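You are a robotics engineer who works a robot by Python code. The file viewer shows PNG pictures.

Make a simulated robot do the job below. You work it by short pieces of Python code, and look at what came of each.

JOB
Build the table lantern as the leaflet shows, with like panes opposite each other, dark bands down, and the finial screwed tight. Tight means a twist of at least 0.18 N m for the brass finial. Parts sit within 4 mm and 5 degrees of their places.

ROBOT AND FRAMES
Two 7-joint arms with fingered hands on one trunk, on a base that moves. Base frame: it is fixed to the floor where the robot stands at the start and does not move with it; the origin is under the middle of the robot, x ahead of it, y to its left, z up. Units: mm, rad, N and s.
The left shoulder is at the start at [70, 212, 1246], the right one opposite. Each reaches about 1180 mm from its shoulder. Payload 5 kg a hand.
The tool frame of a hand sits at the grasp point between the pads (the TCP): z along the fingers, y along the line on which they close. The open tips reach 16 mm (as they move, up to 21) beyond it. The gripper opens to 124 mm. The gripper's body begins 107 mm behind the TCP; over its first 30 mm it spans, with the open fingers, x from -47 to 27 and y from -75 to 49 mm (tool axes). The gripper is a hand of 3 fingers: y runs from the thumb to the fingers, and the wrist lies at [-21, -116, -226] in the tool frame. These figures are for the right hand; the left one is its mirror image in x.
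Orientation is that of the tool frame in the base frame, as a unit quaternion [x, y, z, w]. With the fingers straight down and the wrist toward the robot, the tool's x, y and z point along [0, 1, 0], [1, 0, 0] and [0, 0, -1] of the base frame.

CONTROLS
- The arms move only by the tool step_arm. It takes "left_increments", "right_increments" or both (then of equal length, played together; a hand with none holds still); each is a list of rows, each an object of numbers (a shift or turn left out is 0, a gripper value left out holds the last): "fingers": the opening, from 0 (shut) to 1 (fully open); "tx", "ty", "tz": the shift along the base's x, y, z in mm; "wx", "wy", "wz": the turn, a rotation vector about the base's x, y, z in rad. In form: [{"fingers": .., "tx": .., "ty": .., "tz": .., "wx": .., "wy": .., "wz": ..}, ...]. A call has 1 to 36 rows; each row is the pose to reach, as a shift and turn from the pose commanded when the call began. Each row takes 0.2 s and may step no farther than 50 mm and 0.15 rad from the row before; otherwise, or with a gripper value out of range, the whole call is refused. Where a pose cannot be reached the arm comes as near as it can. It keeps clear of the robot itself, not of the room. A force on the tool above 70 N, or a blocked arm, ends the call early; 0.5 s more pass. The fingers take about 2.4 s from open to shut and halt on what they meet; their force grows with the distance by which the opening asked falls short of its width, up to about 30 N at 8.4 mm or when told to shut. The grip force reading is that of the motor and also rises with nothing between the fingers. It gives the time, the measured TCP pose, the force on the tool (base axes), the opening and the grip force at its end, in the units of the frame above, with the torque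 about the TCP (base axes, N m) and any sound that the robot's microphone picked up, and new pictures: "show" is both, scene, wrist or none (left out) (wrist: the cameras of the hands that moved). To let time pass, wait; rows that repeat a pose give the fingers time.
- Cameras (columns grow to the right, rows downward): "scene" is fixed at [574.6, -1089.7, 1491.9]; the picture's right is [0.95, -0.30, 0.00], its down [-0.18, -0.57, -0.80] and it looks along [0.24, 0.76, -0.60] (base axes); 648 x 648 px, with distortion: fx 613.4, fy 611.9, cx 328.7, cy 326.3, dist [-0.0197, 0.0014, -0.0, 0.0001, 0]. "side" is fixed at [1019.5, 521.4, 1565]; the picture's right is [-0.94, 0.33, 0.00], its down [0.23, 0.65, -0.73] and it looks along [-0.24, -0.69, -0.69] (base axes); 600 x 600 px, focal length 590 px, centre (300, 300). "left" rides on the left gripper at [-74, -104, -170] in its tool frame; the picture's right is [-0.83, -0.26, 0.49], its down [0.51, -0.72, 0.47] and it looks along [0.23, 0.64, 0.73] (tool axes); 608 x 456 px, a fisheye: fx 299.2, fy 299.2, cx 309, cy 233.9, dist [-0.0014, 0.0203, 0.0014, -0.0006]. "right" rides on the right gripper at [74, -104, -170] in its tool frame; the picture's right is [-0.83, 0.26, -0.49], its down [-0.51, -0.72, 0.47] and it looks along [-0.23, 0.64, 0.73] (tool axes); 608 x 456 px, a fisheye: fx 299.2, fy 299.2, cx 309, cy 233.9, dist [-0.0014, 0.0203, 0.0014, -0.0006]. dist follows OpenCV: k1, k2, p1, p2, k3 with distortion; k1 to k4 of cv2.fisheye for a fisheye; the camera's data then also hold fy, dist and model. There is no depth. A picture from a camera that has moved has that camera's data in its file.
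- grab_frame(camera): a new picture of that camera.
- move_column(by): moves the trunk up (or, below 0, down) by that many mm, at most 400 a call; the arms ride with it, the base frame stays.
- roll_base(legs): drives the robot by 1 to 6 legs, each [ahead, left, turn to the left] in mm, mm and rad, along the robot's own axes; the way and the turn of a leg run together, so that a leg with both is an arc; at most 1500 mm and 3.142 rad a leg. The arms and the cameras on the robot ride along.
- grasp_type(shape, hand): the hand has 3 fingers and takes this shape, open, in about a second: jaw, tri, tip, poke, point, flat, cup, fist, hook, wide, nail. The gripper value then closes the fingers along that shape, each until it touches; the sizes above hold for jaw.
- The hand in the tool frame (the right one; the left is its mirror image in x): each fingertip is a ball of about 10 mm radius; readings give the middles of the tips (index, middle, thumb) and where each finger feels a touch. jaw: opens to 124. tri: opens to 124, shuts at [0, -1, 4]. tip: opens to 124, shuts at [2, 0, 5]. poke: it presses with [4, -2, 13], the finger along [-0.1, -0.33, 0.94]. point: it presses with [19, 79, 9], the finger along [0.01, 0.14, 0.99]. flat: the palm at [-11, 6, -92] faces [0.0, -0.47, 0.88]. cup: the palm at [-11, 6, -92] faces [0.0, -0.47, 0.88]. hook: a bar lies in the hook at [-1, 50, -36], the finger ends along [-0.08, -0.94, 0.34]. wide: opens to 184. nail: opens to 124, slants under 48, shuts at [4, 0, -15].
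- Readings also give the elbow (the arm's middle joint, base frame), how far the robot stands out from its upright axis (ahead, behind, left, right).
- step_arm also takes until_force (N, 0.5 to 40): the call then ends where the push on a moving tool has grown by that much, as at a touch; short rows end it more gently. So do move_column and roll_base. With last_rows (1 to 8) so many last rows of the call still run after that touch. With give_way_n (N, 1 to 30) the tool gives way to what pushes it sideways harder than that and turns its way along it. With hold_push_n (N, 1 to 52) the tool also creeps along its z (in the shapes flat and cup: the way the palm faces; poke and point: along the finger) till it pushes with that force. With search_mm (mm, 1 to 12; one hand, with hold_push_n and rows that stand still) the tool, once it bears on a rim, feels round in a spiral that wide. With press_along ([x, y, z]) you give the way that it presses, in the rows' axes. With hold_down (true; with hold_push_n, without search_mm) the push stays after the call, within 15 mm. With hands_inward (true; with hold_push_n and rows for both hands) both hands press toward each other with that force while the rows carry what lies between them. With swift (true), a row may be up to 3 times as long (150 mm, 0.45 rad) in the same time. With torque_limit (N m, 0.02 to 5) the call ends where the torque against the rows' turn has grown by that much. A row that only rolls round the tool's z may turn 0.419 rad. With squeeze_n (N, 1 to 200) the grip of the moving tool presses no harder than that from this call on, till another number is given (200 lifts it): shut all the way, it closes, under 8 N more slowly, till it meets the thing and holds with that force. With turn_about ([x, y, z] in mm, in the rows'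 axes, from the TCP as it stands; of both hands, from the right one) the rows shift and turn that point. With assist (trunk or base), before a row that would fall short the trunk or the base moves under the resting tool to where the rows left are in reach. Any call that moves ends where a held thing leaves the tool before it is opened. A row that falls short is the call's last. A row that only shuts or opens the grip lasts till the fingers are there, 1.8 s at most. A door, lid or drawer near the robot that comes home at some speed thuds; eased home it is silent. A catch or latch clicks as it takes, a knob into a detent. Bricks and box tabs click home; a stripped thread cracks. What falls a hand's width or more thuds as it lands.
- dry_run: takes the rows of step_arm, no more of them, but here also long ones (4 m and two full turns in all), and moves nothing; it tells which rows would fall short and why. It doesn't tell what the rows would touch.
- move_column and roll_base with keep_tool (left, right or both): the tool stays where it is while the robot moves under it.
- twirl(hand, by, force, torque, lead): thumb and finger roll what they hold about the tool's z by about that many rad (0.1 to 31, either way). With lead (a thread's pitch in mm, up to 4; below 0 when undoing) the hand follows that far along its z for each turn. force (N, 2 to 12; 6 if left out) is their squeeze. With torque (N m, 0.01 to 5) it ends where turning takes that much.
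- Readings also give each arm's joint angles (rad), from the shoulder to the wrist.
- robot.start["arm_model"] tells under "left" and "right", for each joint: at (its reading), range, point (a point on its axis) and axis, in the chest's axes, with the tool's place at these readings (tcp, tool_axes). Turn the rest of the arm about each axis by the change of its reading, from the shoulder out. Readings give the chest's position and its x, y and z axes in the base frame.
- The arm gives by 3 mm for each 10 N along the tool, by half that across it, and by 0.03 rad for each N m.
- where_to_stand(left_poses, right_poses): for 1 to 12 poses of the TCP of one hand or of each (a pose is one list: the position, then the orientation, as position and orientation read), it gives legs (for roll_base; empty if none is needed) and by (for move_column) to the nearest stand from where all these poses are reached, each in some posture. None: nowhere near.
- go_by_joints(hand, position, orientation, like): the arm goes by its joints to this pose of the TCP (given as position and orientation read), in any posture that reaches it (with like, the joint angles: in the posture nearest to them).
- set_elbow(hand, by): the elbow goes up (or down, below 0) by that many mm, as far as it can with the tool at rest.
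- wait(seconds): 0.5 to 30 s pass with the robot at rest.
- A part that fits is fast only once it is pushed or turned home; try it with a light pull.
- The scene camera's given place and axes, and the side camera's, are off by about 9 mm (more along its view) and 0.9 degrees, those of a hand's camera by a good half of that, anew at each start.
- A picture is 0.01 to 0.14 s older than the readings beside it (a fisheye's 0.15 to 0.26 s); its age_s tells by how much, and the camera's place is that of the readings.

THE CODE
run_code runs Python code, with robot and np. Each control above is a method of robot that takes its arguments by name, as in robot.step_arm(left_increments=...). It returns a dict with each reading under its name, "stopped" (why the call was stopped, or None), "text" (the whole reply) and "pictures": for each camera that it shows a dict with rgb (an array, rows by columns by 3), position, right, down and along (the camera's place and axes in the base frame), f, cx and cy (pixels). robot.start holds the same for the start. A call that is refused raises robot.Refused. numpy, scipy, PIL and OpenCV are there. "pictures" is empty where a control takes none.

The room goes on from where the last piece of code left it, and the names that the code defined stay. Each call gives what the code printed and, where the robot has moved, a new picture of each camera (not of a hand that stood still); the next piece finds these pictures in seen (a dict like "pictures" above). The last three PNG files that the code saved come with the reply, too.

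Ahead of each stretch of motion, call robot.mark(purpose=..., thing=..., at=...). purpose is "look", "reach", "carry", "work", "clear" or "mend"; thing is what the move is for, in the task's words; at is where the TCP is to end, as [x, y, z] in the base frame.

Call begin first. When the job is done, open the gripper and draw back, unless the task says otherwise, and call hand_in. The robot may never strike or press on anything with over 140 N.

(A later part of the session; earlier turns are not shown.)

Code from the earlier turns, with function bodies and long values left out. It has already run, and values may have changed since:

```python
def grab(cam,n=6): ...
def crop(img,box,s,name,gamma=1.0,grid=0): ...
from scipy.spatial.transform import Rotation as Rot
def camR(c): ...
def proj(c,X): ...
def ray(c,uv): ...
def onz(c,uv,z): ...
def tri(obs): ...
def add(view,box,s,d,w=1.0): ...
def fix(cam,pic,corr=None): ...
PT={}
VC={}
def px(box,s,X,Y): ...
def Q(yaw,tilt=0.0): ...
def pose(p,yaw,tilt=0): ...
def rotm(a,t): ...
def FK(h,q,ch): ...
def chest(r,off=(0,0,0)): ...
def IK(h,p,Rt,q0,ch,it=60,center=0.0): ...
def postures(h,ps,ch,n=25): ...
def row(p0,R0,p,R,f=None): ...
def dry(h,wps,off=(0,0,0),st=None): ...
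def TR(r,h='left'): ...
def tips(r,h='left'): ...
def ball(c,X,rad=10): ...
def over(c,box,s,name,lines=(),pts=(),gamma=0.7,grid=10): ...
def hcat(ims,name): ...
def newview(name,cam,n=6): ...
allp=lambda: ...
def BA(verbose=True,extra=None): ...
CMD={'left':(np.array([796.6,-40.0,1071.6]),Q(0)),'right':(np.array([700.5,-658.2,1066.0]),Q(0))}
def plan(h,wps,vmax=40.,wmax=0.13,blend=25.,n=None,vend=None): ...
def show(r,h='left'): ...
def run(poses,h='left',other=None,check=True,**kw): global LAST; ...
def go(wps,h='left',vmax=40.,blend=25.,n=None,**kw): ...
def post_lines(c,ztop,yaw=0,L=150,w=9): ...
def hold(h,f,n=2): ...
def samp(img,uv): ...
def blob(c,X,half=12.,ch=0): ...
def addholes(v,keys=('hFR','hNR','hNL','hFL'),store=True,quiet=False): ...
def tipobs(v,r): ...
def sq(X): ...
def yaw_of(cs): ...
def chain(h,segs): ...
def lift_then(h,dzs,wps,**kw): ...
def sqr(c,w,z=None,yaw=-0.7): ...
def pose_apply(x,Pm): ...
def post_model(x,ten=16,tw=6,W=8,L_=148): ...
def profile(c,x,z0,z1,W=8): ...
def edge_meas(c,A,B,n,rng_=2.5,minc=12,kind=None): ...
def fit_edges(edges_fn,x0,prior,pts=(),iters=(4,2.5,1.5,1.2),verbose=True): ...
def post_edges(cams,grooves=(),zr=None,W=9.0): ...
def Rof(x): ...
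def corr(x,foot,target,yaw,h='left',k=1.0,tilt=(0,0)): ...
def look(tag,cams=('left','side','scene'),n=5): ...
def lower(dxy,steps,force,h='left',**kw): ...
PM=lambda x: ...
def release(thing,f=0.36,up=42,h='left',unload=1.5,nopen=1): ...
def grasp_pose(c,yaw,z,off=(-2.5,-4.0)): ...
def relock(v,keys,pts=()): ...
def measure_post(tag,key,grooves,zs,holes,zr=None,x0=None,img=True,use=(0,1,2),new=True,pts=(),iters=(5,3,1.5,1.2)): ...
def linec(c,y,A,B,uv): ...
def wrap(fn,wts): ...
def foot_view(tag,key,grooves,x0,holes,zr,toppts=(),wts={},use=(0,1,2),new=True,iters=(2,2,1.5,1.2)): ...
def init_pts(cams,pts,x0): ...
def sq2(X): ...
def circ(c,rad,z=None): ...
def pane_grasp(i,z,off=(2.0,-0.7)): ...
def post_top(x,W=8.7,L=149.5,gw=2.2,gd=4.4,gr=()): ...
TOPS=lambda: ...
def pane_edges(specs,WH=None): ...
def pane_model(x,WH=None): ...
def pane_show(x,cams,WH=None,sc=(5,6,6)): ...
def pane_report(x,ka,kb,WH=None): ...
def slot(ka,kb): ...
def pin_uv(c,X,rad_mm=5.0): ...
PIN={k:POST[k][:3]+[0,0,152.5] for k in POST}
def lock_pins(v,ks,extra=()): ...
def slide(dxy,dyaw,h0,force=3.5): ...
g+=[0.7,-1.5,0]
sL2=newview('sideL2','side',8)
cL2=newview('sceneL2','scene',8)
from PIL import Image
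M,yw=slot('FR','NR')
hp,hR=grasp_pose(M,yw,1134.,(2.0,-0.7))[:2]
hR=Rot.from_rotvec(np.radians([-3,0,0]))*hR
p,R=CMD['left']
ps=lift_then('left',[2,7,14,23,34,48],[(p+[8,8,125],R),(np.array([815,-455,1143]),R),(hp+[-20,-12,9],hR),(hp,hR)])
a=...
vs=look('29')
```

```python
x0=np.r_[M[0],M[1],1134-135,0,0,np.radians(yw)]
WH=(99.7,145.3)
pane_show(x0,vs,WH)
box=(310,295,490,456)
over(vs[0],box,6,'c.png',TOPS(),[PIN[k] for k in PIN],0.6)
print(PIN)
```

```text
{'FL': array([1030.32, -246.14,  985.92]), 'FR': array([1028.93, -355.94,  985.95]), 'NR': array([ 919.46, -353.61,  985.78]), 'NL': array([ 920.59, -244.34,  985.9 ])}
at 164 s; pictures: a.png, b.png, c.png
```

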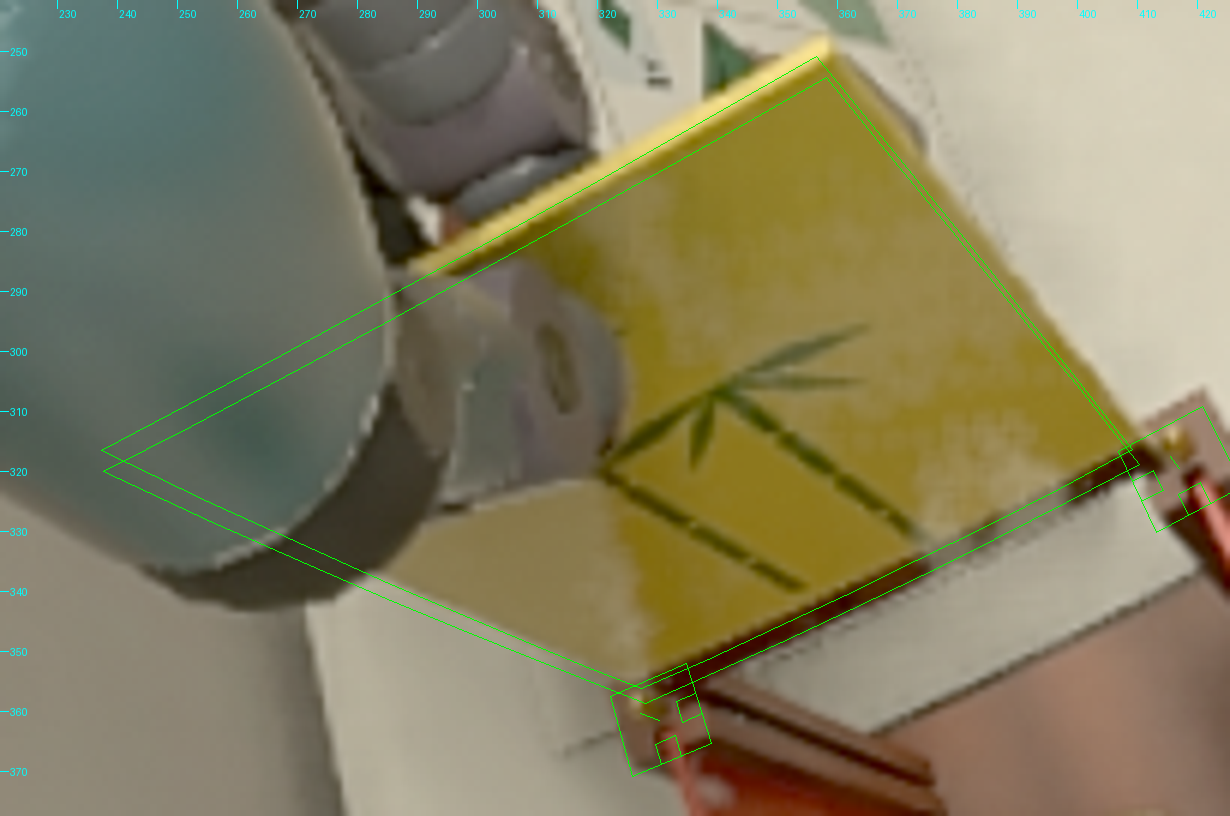

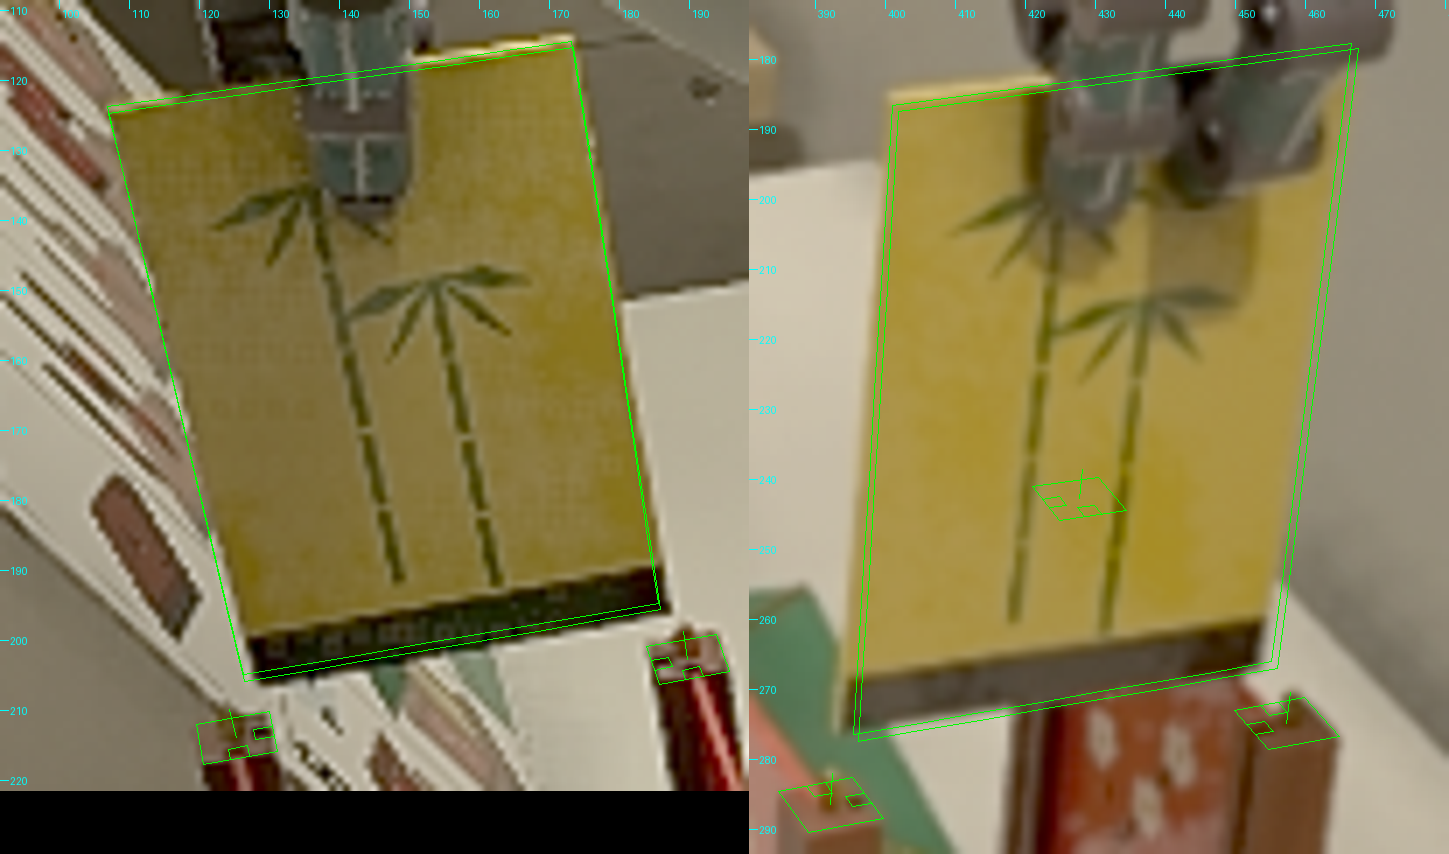

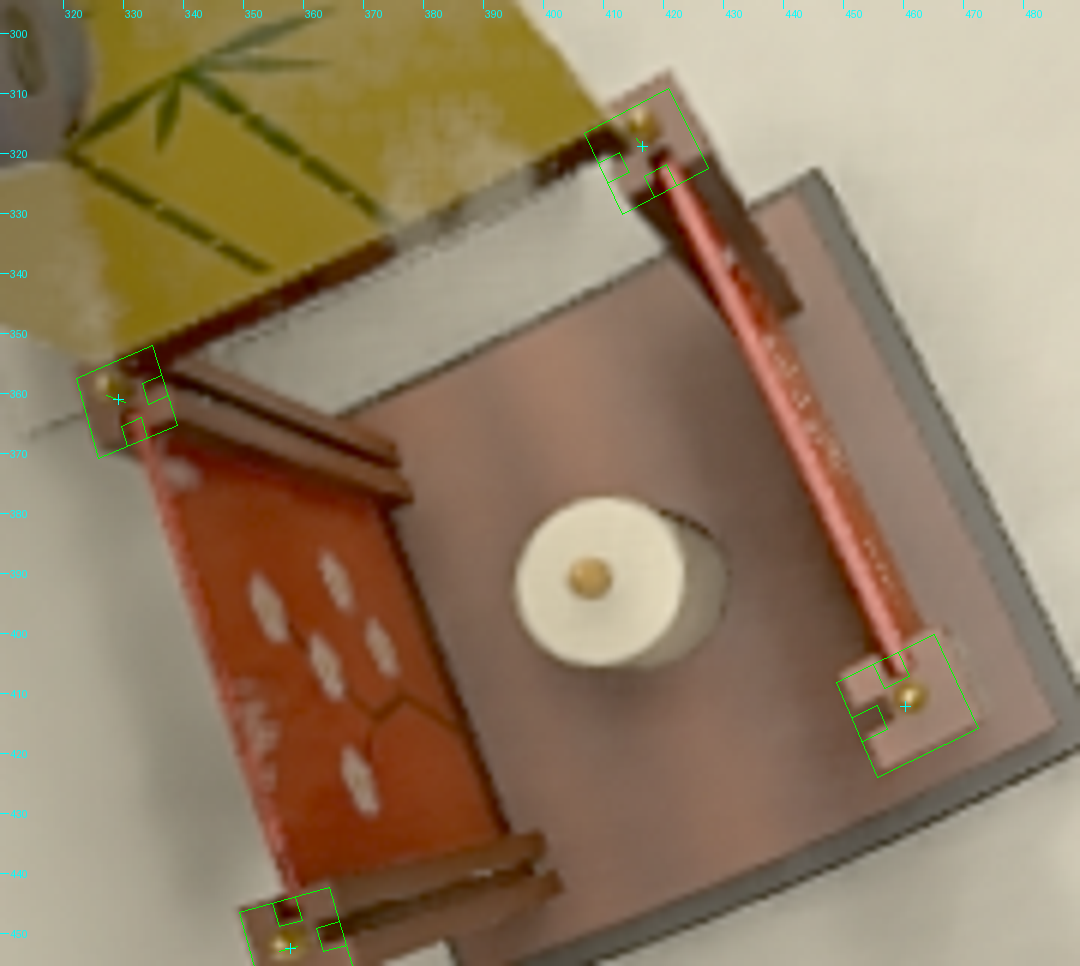

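```python
box=(310,295,490,456)
pp=[(PIN['NR'],px(box,6,642,127),0.3),(PIN['FR'],px(box,6,111,387),0.3),(PIN['NL'],px(box,6,909,697),0.3),(PIN['FL'],px(box,6,285,948),0.3)]
cl=relock('left29',(),pp)
vs=[cl,VC['side29'],VC['scene29']]
specs=[(vs[0],{'r':(0.05,0.7),'l':(0.05,0.35),'t':(0.05,0.4),'b':(0.1,0.9)},1.0),
       (vs[1],{'r':(0.05,0.95),'l':(0.05,0.95),'t':(0.02,0.25),'b':(0.05,0.95)},1.0),
       (vs[2],{'r':(0.05,0.95),'l':(0.1,0.8),'t':(0.02,0.3),'b':(0.05,0.95)},1.0)]
x=fit_edges(pane_edges(specs,WH),x0+[-1.5,0,0,0,0,0],[5,5,5,.1,.1,.1],iters=(3,2,1.5,1.2))
pane_report(x,'FR','NR',WH)
pane_show(x,vs,WH)
```

```text
relock [ 0.99  0.76 -3.28] [-0.08  0.   -0.  ] res [-0.23  0.95  0.4   0.32 -0.26  0.04  0.29 -0.98]
fit [ 971.5  -351.53  998.43] tilt/yaw deg [  1.07   0.95 -92.63] shape [] | sd [0.15 0.11 0.11] [0.07 0.11 0.17]
  edge res [(0, 19, -0.2, 0.36), (1, 16, -0.62, 0.5), (2, 20, 0.17, 0.09), (3, 20, 0.14, 0.48), (4, 20, 0.11, 0.25), (5, 20, 0.3, 0.3), (6, 19, -0.56, 0.34), (7, 20, -0.17, 0.17), (8, 19, -0.26, 0.3), (9, 20, 0.18, 0.2), (10, 20, -0.32, 0.61), (11, 16, 0.06, 0.22)]
FR corner - post top [-7.64  2.14 14.62]
NR corner - post top [ 2.25  4.35 16.52]
at 164 s; pictures: a.png, b.png
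```

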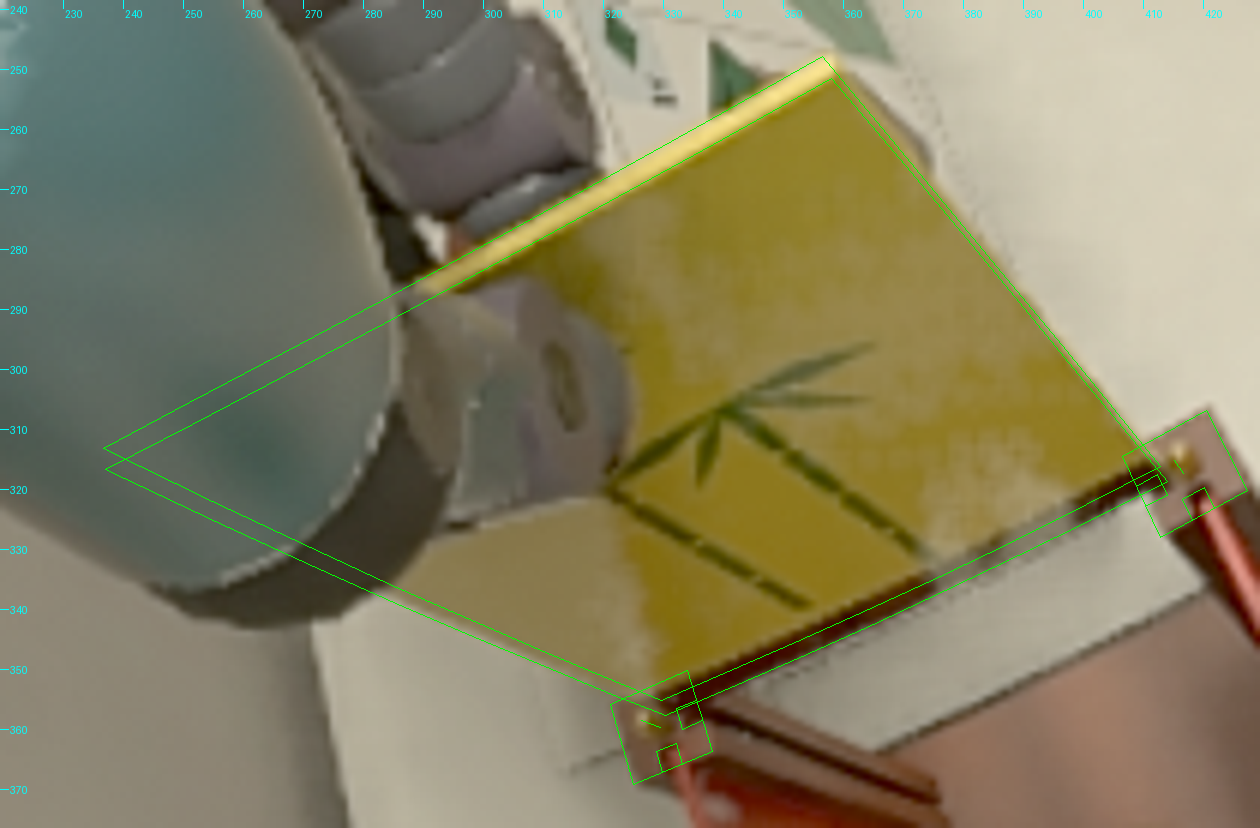

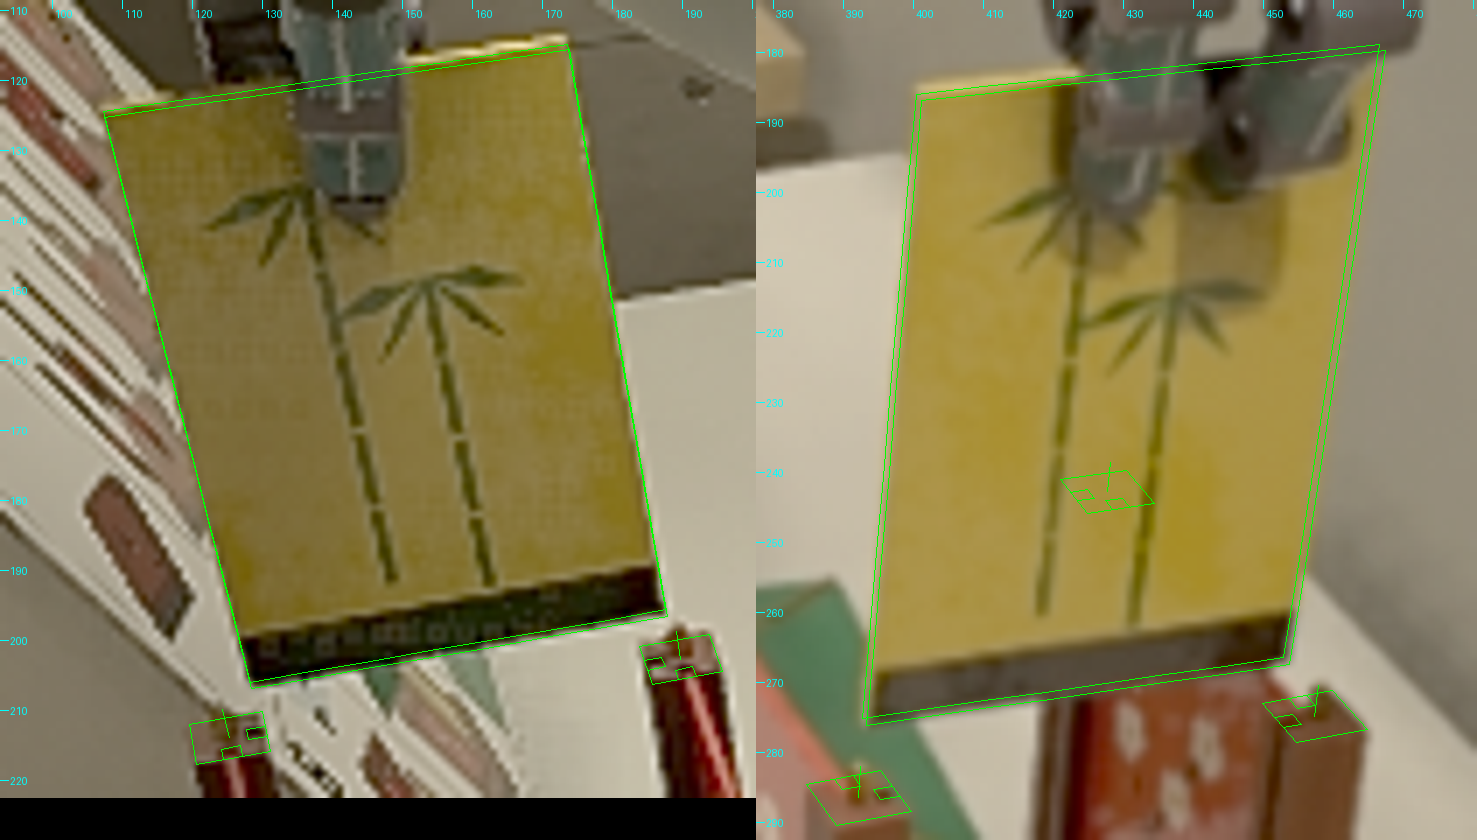

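```python
x8=fit_edges(pane_edges(specs,None),np.r_[x,99.7,147.2],[5,5,5,.1,.1,.1,2,3],iters=(1.5,1.2,1.0))
pane_report(x8,'FR','NR')
xa=(x+x8[:6])/2
tp,tR=corr(xa,[0,0,0],M+[0,0,4.5],yw)
print(tp,CMD['left'][0])
r=run(plan('left',[(tp,tR)],n=3))
vs=look('30')
x0=np.r_[M+[0,0,4.5],0,0,np.radians(yw)]
WH=tuple(x8[6:8])
pane_show(x0,vs,WH)
box=(310,295,500,456)
over(vs[0],box,6,'c.png',TOPS(),[PIN[k] for k in PIN],0.6)
```

```text
fit [ 971.47 -351.54  998.58] tilt/yaw deg [  1.26   0.88 -92.66] shape [ 99.46 147.18] | sd [0.15 0.12 0.14] [0.12 0.12 0.16]
  edge res [(0, 19, -0.19, 0.32), (1, 14, -0.33, 0.2), (2, 3, 0.81, 0.81), (3, 18, 0.21, 0.23), (4, 20, 0.08, 0.24), (5, 19, 0.46, 0.17), (6, 18, -0.02, 0.29), (7, 20, -0.06, 0.19), (8, 18, -0.24, 0.16), (9, 20, 0.15, 0.18), (10, 10, 0.19, 0.51), (11, 16, -0.01, 0.21)]
FR corner - post top [-7.79  2.1  14.82]
NR corner - post top [ 2.35  4.37 16.61]
foot now [ 971.49 -351.53  998.51] -> shift [  2.71  -3.24 -11.14] turn [-1.15 -0.93  1.42]
[ 972.76 -355.96 1122.9 ] [ 972.18 -355.43 1134.  ]
t 164.9 stopped: None | pos [ 972.2 -355.5 1123.1] cmd [ 972.76 -355.96 1122.9 ] rot err [-0.33  0.21  0.05] 
   F [-0.6, -0.7, -0.2] T [-0.01, -0.02, 0.01] open 0.2 grip 19.9 tips [[-9.3, 5.3, 4.6], [15.1, 7.2, 5.0], [-0.3, -10.9, 2.7]] q [2.046, 0.147, -1.37, 1.045, 1.934, -1.182, -0.73] elbow [690.3, 92.5, 1263.6]
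   >> left_touch: [[-9.5, 0.6, 4.0], [16.2, 0.3, 4.0], [0.2, -2.3, 2.4]]
   >> left joints allow a turn about the tool's z of: [0.698, -3.142]
at 165 s; pictures: scene, left, side, a.png, b.png, c.png
```

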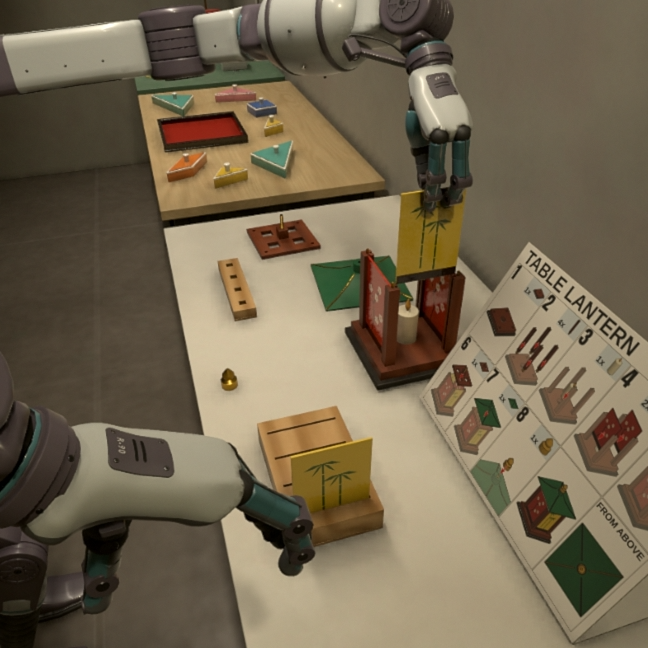

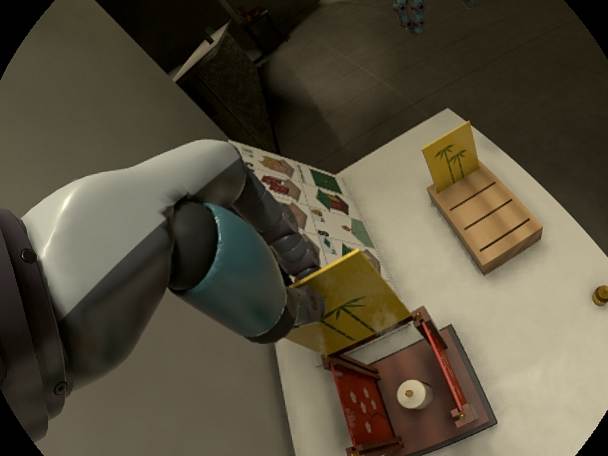

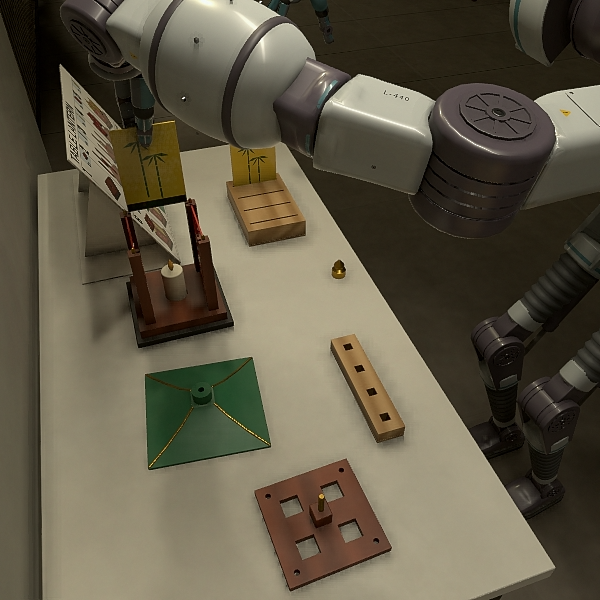

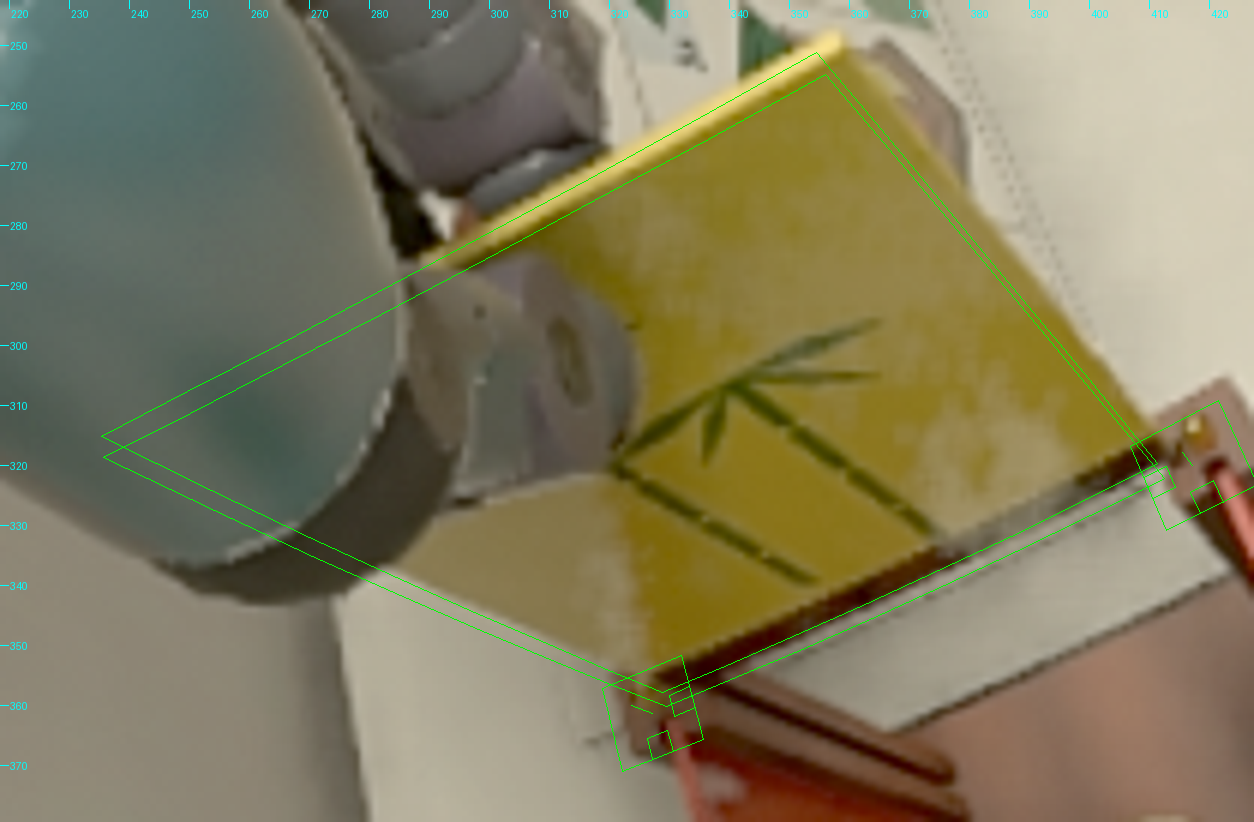

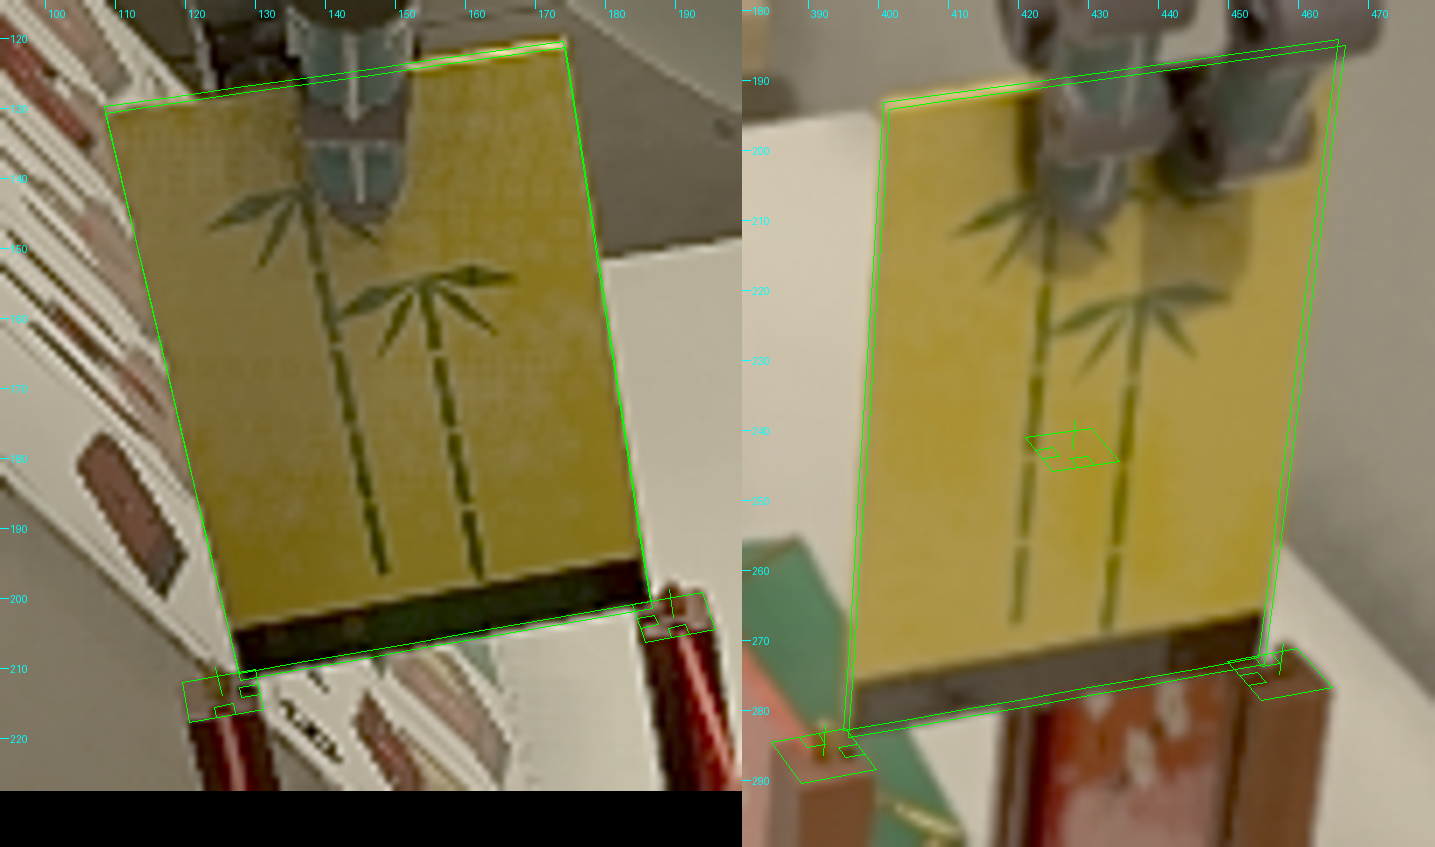

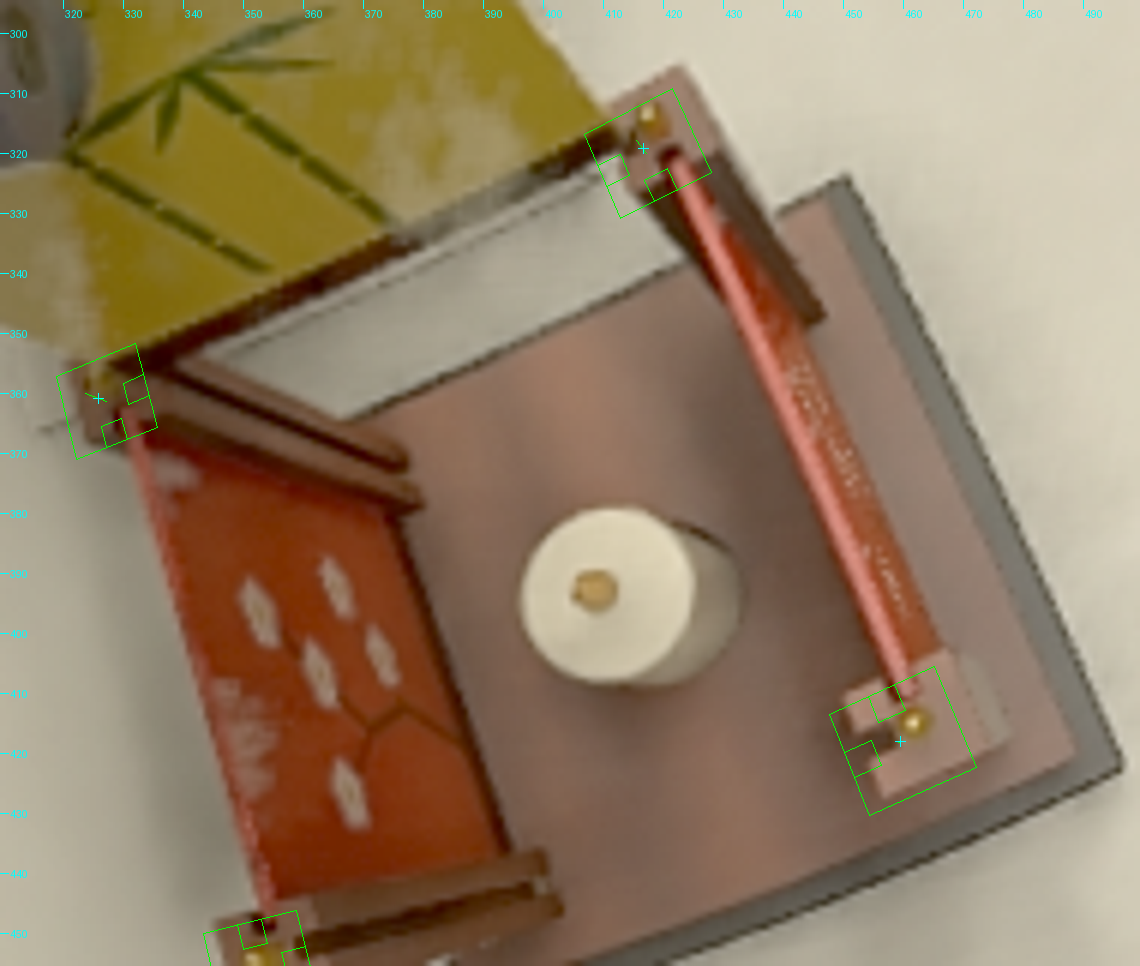

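```python
box=(310,295,500,456)
pp=[(PIN['NR'],px(box,6,653,122),0.3),(PIN['FR'],px(box,6,103,384),0.4),(PIN['NL'],px(box,6,915,722),0.3),(PIN['FL'],px(box,6,260,965),0.6)]
cl=relock('left30',(),pp)
vs=[cl,VC['side30'],VC['scene30']]
specs=[(vs[0],{'r':(0.05,0.7),'l':(0.05,0.35),'t':(0.05,0.4),'b':(0.1,0.9)},1.0),
       (vs[1],{'r':(0.05,0.95),'l':(0.05,0.95),'t':(0.02,0.25),'b':(0.05,0.95)},1.0),
       (vs[2],{'r':(0.05,0.95),'l':(0.1,0.8),'t':(0.02,0.3),'b':(0.05,0.95)},1.0)]
x=fit_edges(pane_edges(specs,WH),x0,[5,5,5,.1,.1,.1],iters=(2,1.5,1.2))
pane_report(x,'FR','NR',WH)
Ls=pane_model(x,WH)+TOPS()
hcat([over(vs[0],(315,340,355,380),16,None,Ls,[],0.6),over(vs[0],(395,298,435,338),16,None,Ls,[],0.6)],'c.png')
pane_show(x,vs,WH)
```

```text
relock [ 2.47  1.37 -1.84] [-0.1   0.1  -0.01] res [-0.2   0.94  0.37 -0.36 -0.24  0.04  0.47 -1.24]
fit [ 974.   -354.41  987.5 ] tilt/yaw deg [ -0.33   0.11 -91.19] shape [] | sd [0.13 0.11 0.11] [0.07 0.1  0.14]
  edge res [(0, 20, -0.16, 0.36), (1, 17, -0.25, 0.29), (2, 16, 0.17, 0.48), (3, 20, 0.17, 0.13), (4, 20, -0.03, 0.19), (5, 20, 0.29, 0.43), (6, 20, -0.26, 0.4), (7, 20, -0.33, 0.13), (8, 19, -0.18, 0.23), (9, 19, 0.1, 0.11), (10, 14, -0.25, 0.67), (11, 15, 0.04, 0.15)]
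FR corner - post top [-5.22  0.5   4.46]
NR corner - post top [4.82 0.23 4.8 ]
at 165 s; pictures: c.png, a.png, b.png
```

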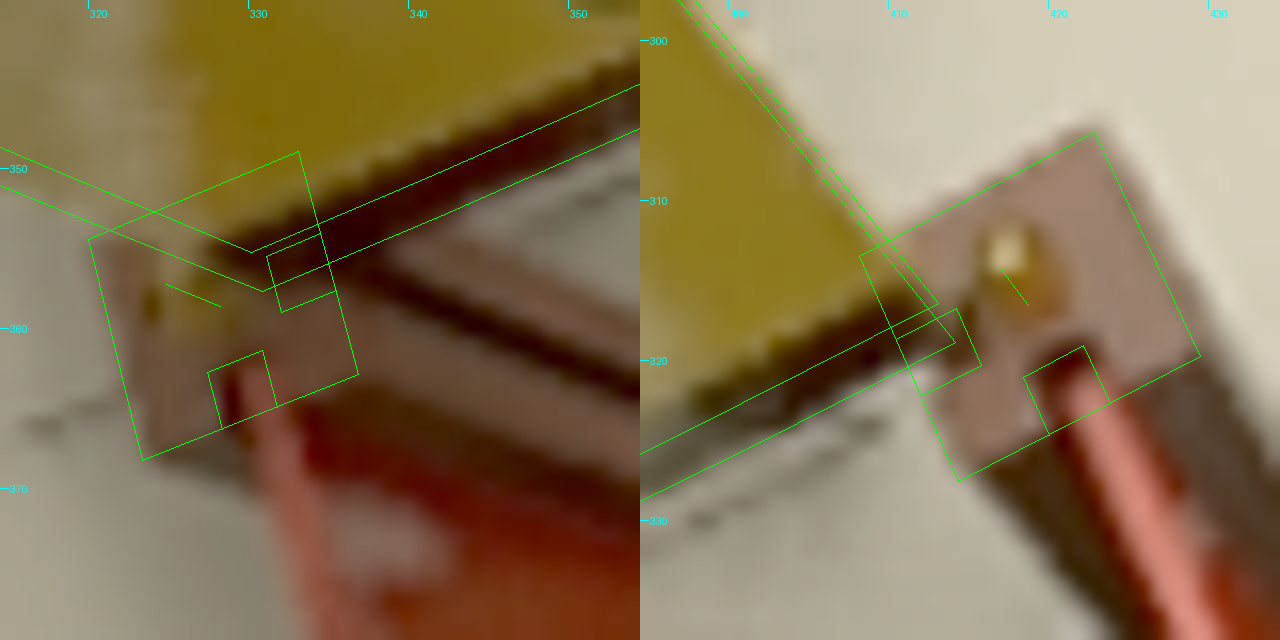

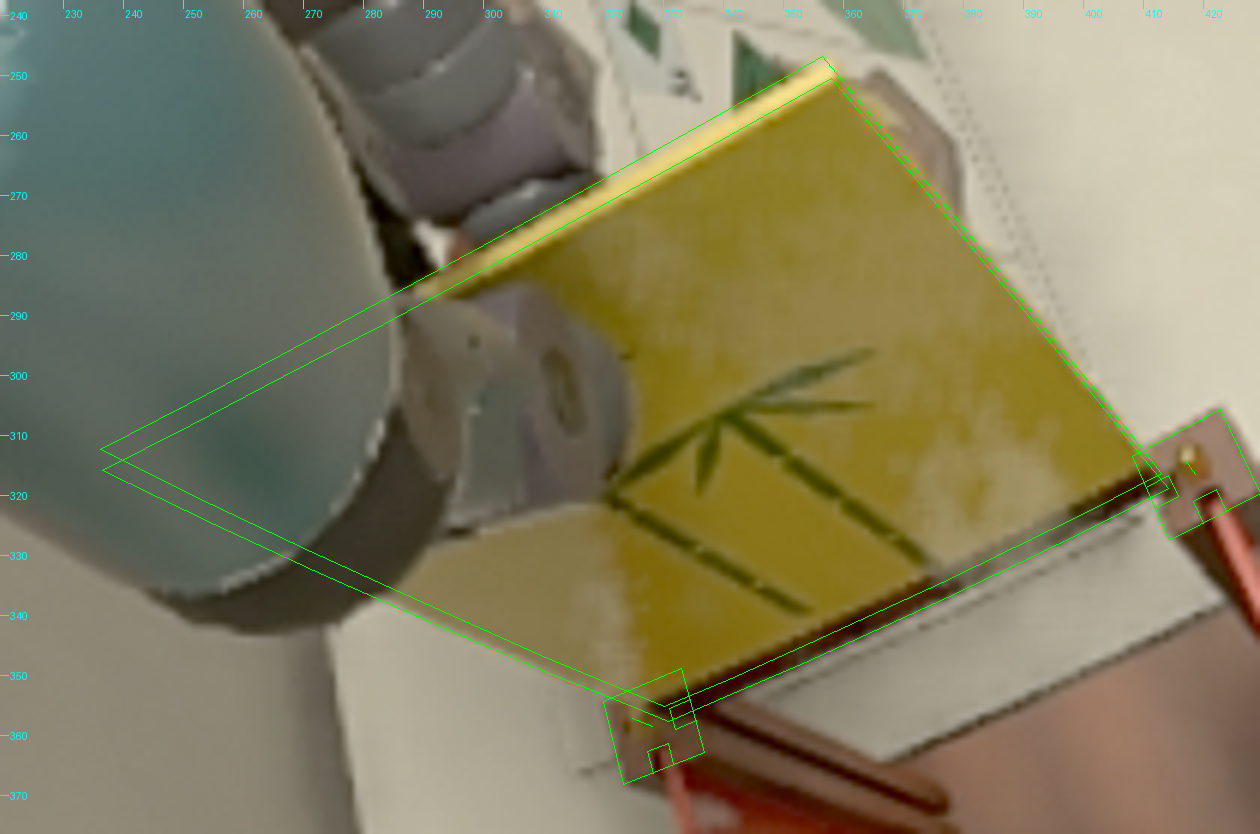

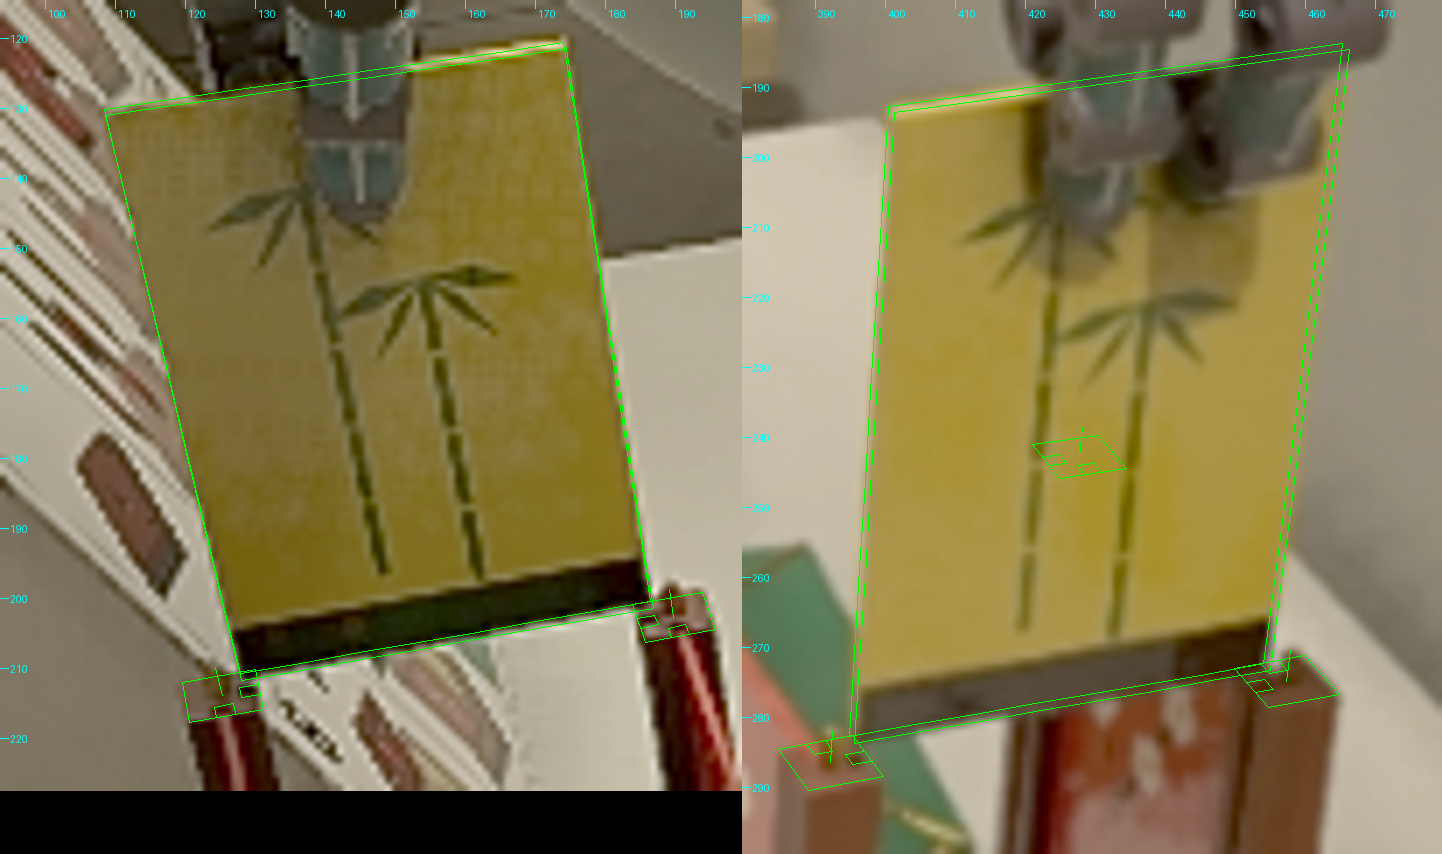

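```python
r=slide((0.1,-0.65),0.25,4.6)
vs=look('31')
hcat([over(vs[1],(110,185,245,350),5,None,TOPS(),[],0.6),over(vs[2],(340,225,475,395),5,None,TOPS(),[],0.6)],'b.png')
```

```text
t 173.7 stopped: stopped in row 25 (left hand): the force on the tool changed by as much as was asked; the commanded pose now lies on the row's line, as far along as the tool got | pos [ 971.9 -356.8  970.2] cmd [ 971.9 -356.8  970.2] rot err [0. 0. 0.] 
   F [0.4, -0.8, 0.7] T [-0.01, -0.01, -0.02] open 0.3 grip 21.0 tips [[-10.3, 6.0, 5.1], [14.4, 6.6, 4.5], [-0.6, -10.8, 2.3]] q [1.894, 0.161, -1.445, 1.066, 1.881, -1.033, -0.799] elbow [686.2, 99.2, 1184.3]
   >> left_touch: [[-9.9, 0.4, 4.2], [14.9, -0.5, 4.7], [-1.1, -2.4, 2.4]]
   >> left joints allow a turn about the tool's z of: [0.698, -3.316]
   >> stopped in row 25 (left hand): the force on the tool changed by as much as was asked; the commanded pose now lies on the row's line, as far along as the tool got
down 152.89999999999986 of 154.1
at 174 s; pictures: scene, left, side, b.png
```

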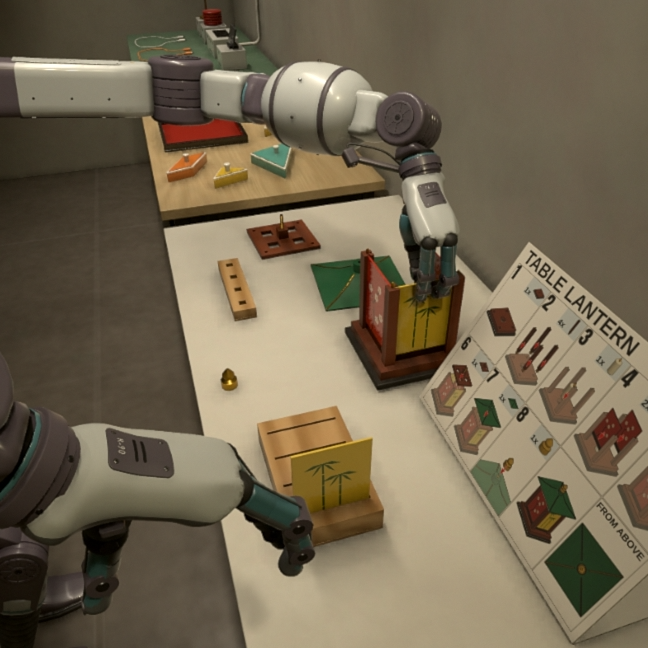

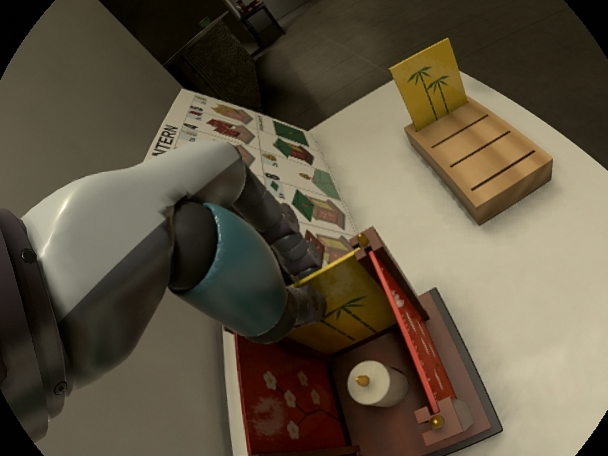

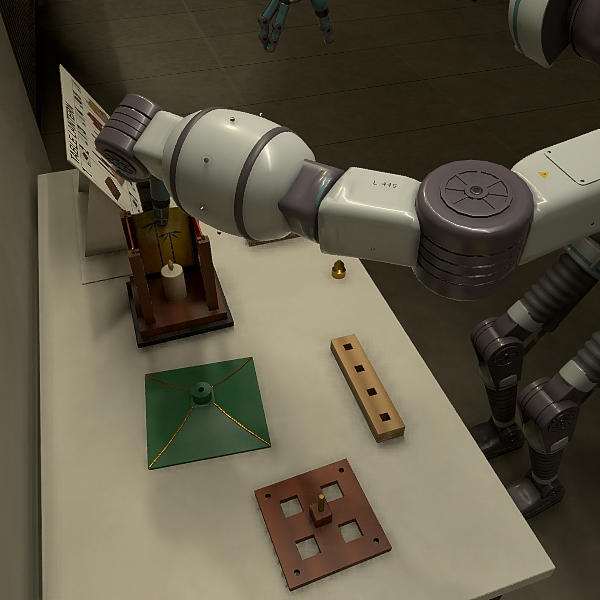

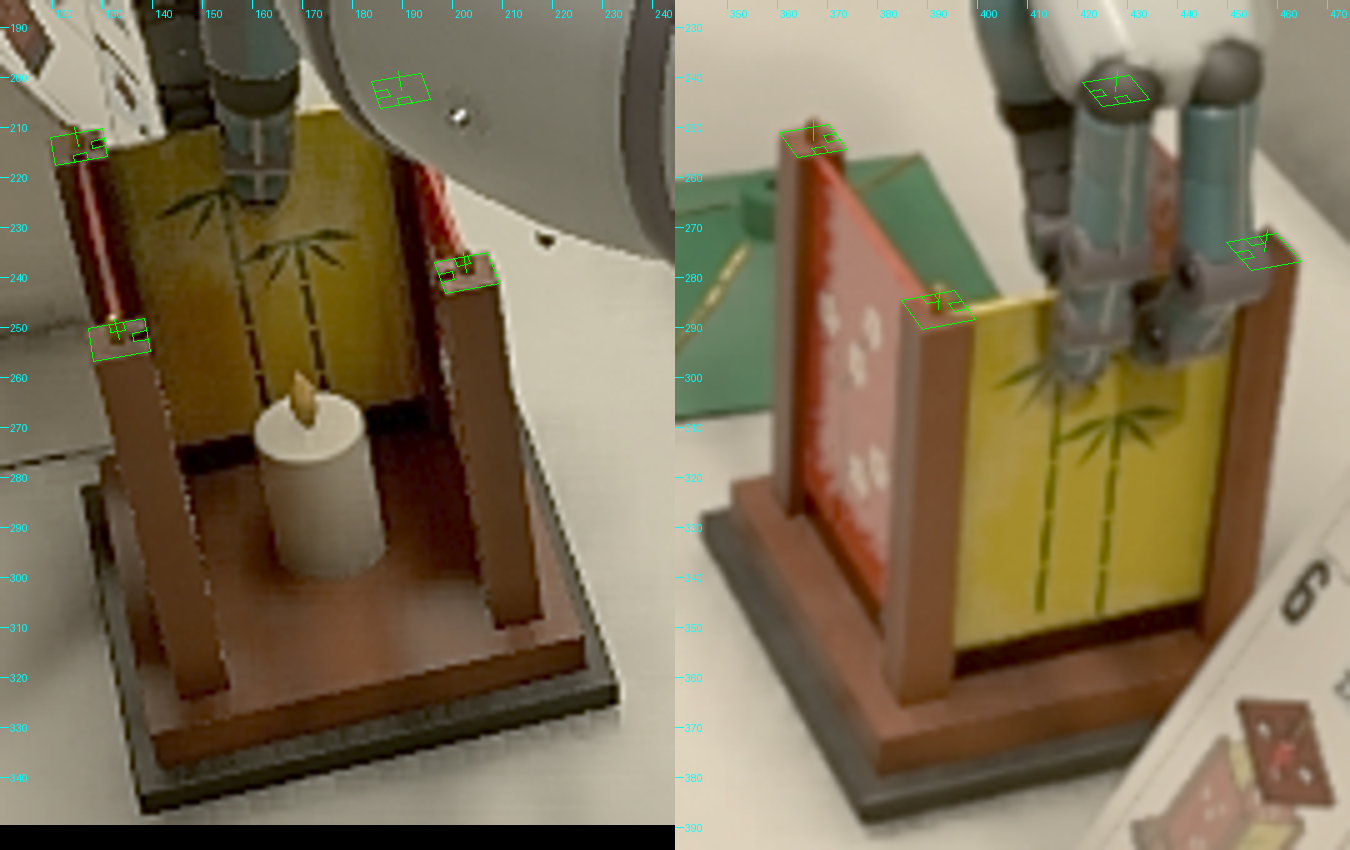

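```python
print(PT['g4N'],PT['g4F']); g,gR=pane_grasp(4,941.5)[:2]; print(g,np.degrees((gR*Q(0).inv()).as_rotvec()))
L4=[np.linspace(PT['g4N'],PT['g4F'],6)]
hcat([over(vs[0],(380,30,470,110),7,None,L4,[],0.6),over(vs[2],(280,425,385,505),7,None,L4,[],0.6)],'b.png')
```

```text
[ 687.52 -605.62  952.71] [ 788.2  -607.55  952.66]
[ 735.85 -607.25  941.5 ] [  0.    0.  -91.1]
at 174 s; pictures: b.png
```

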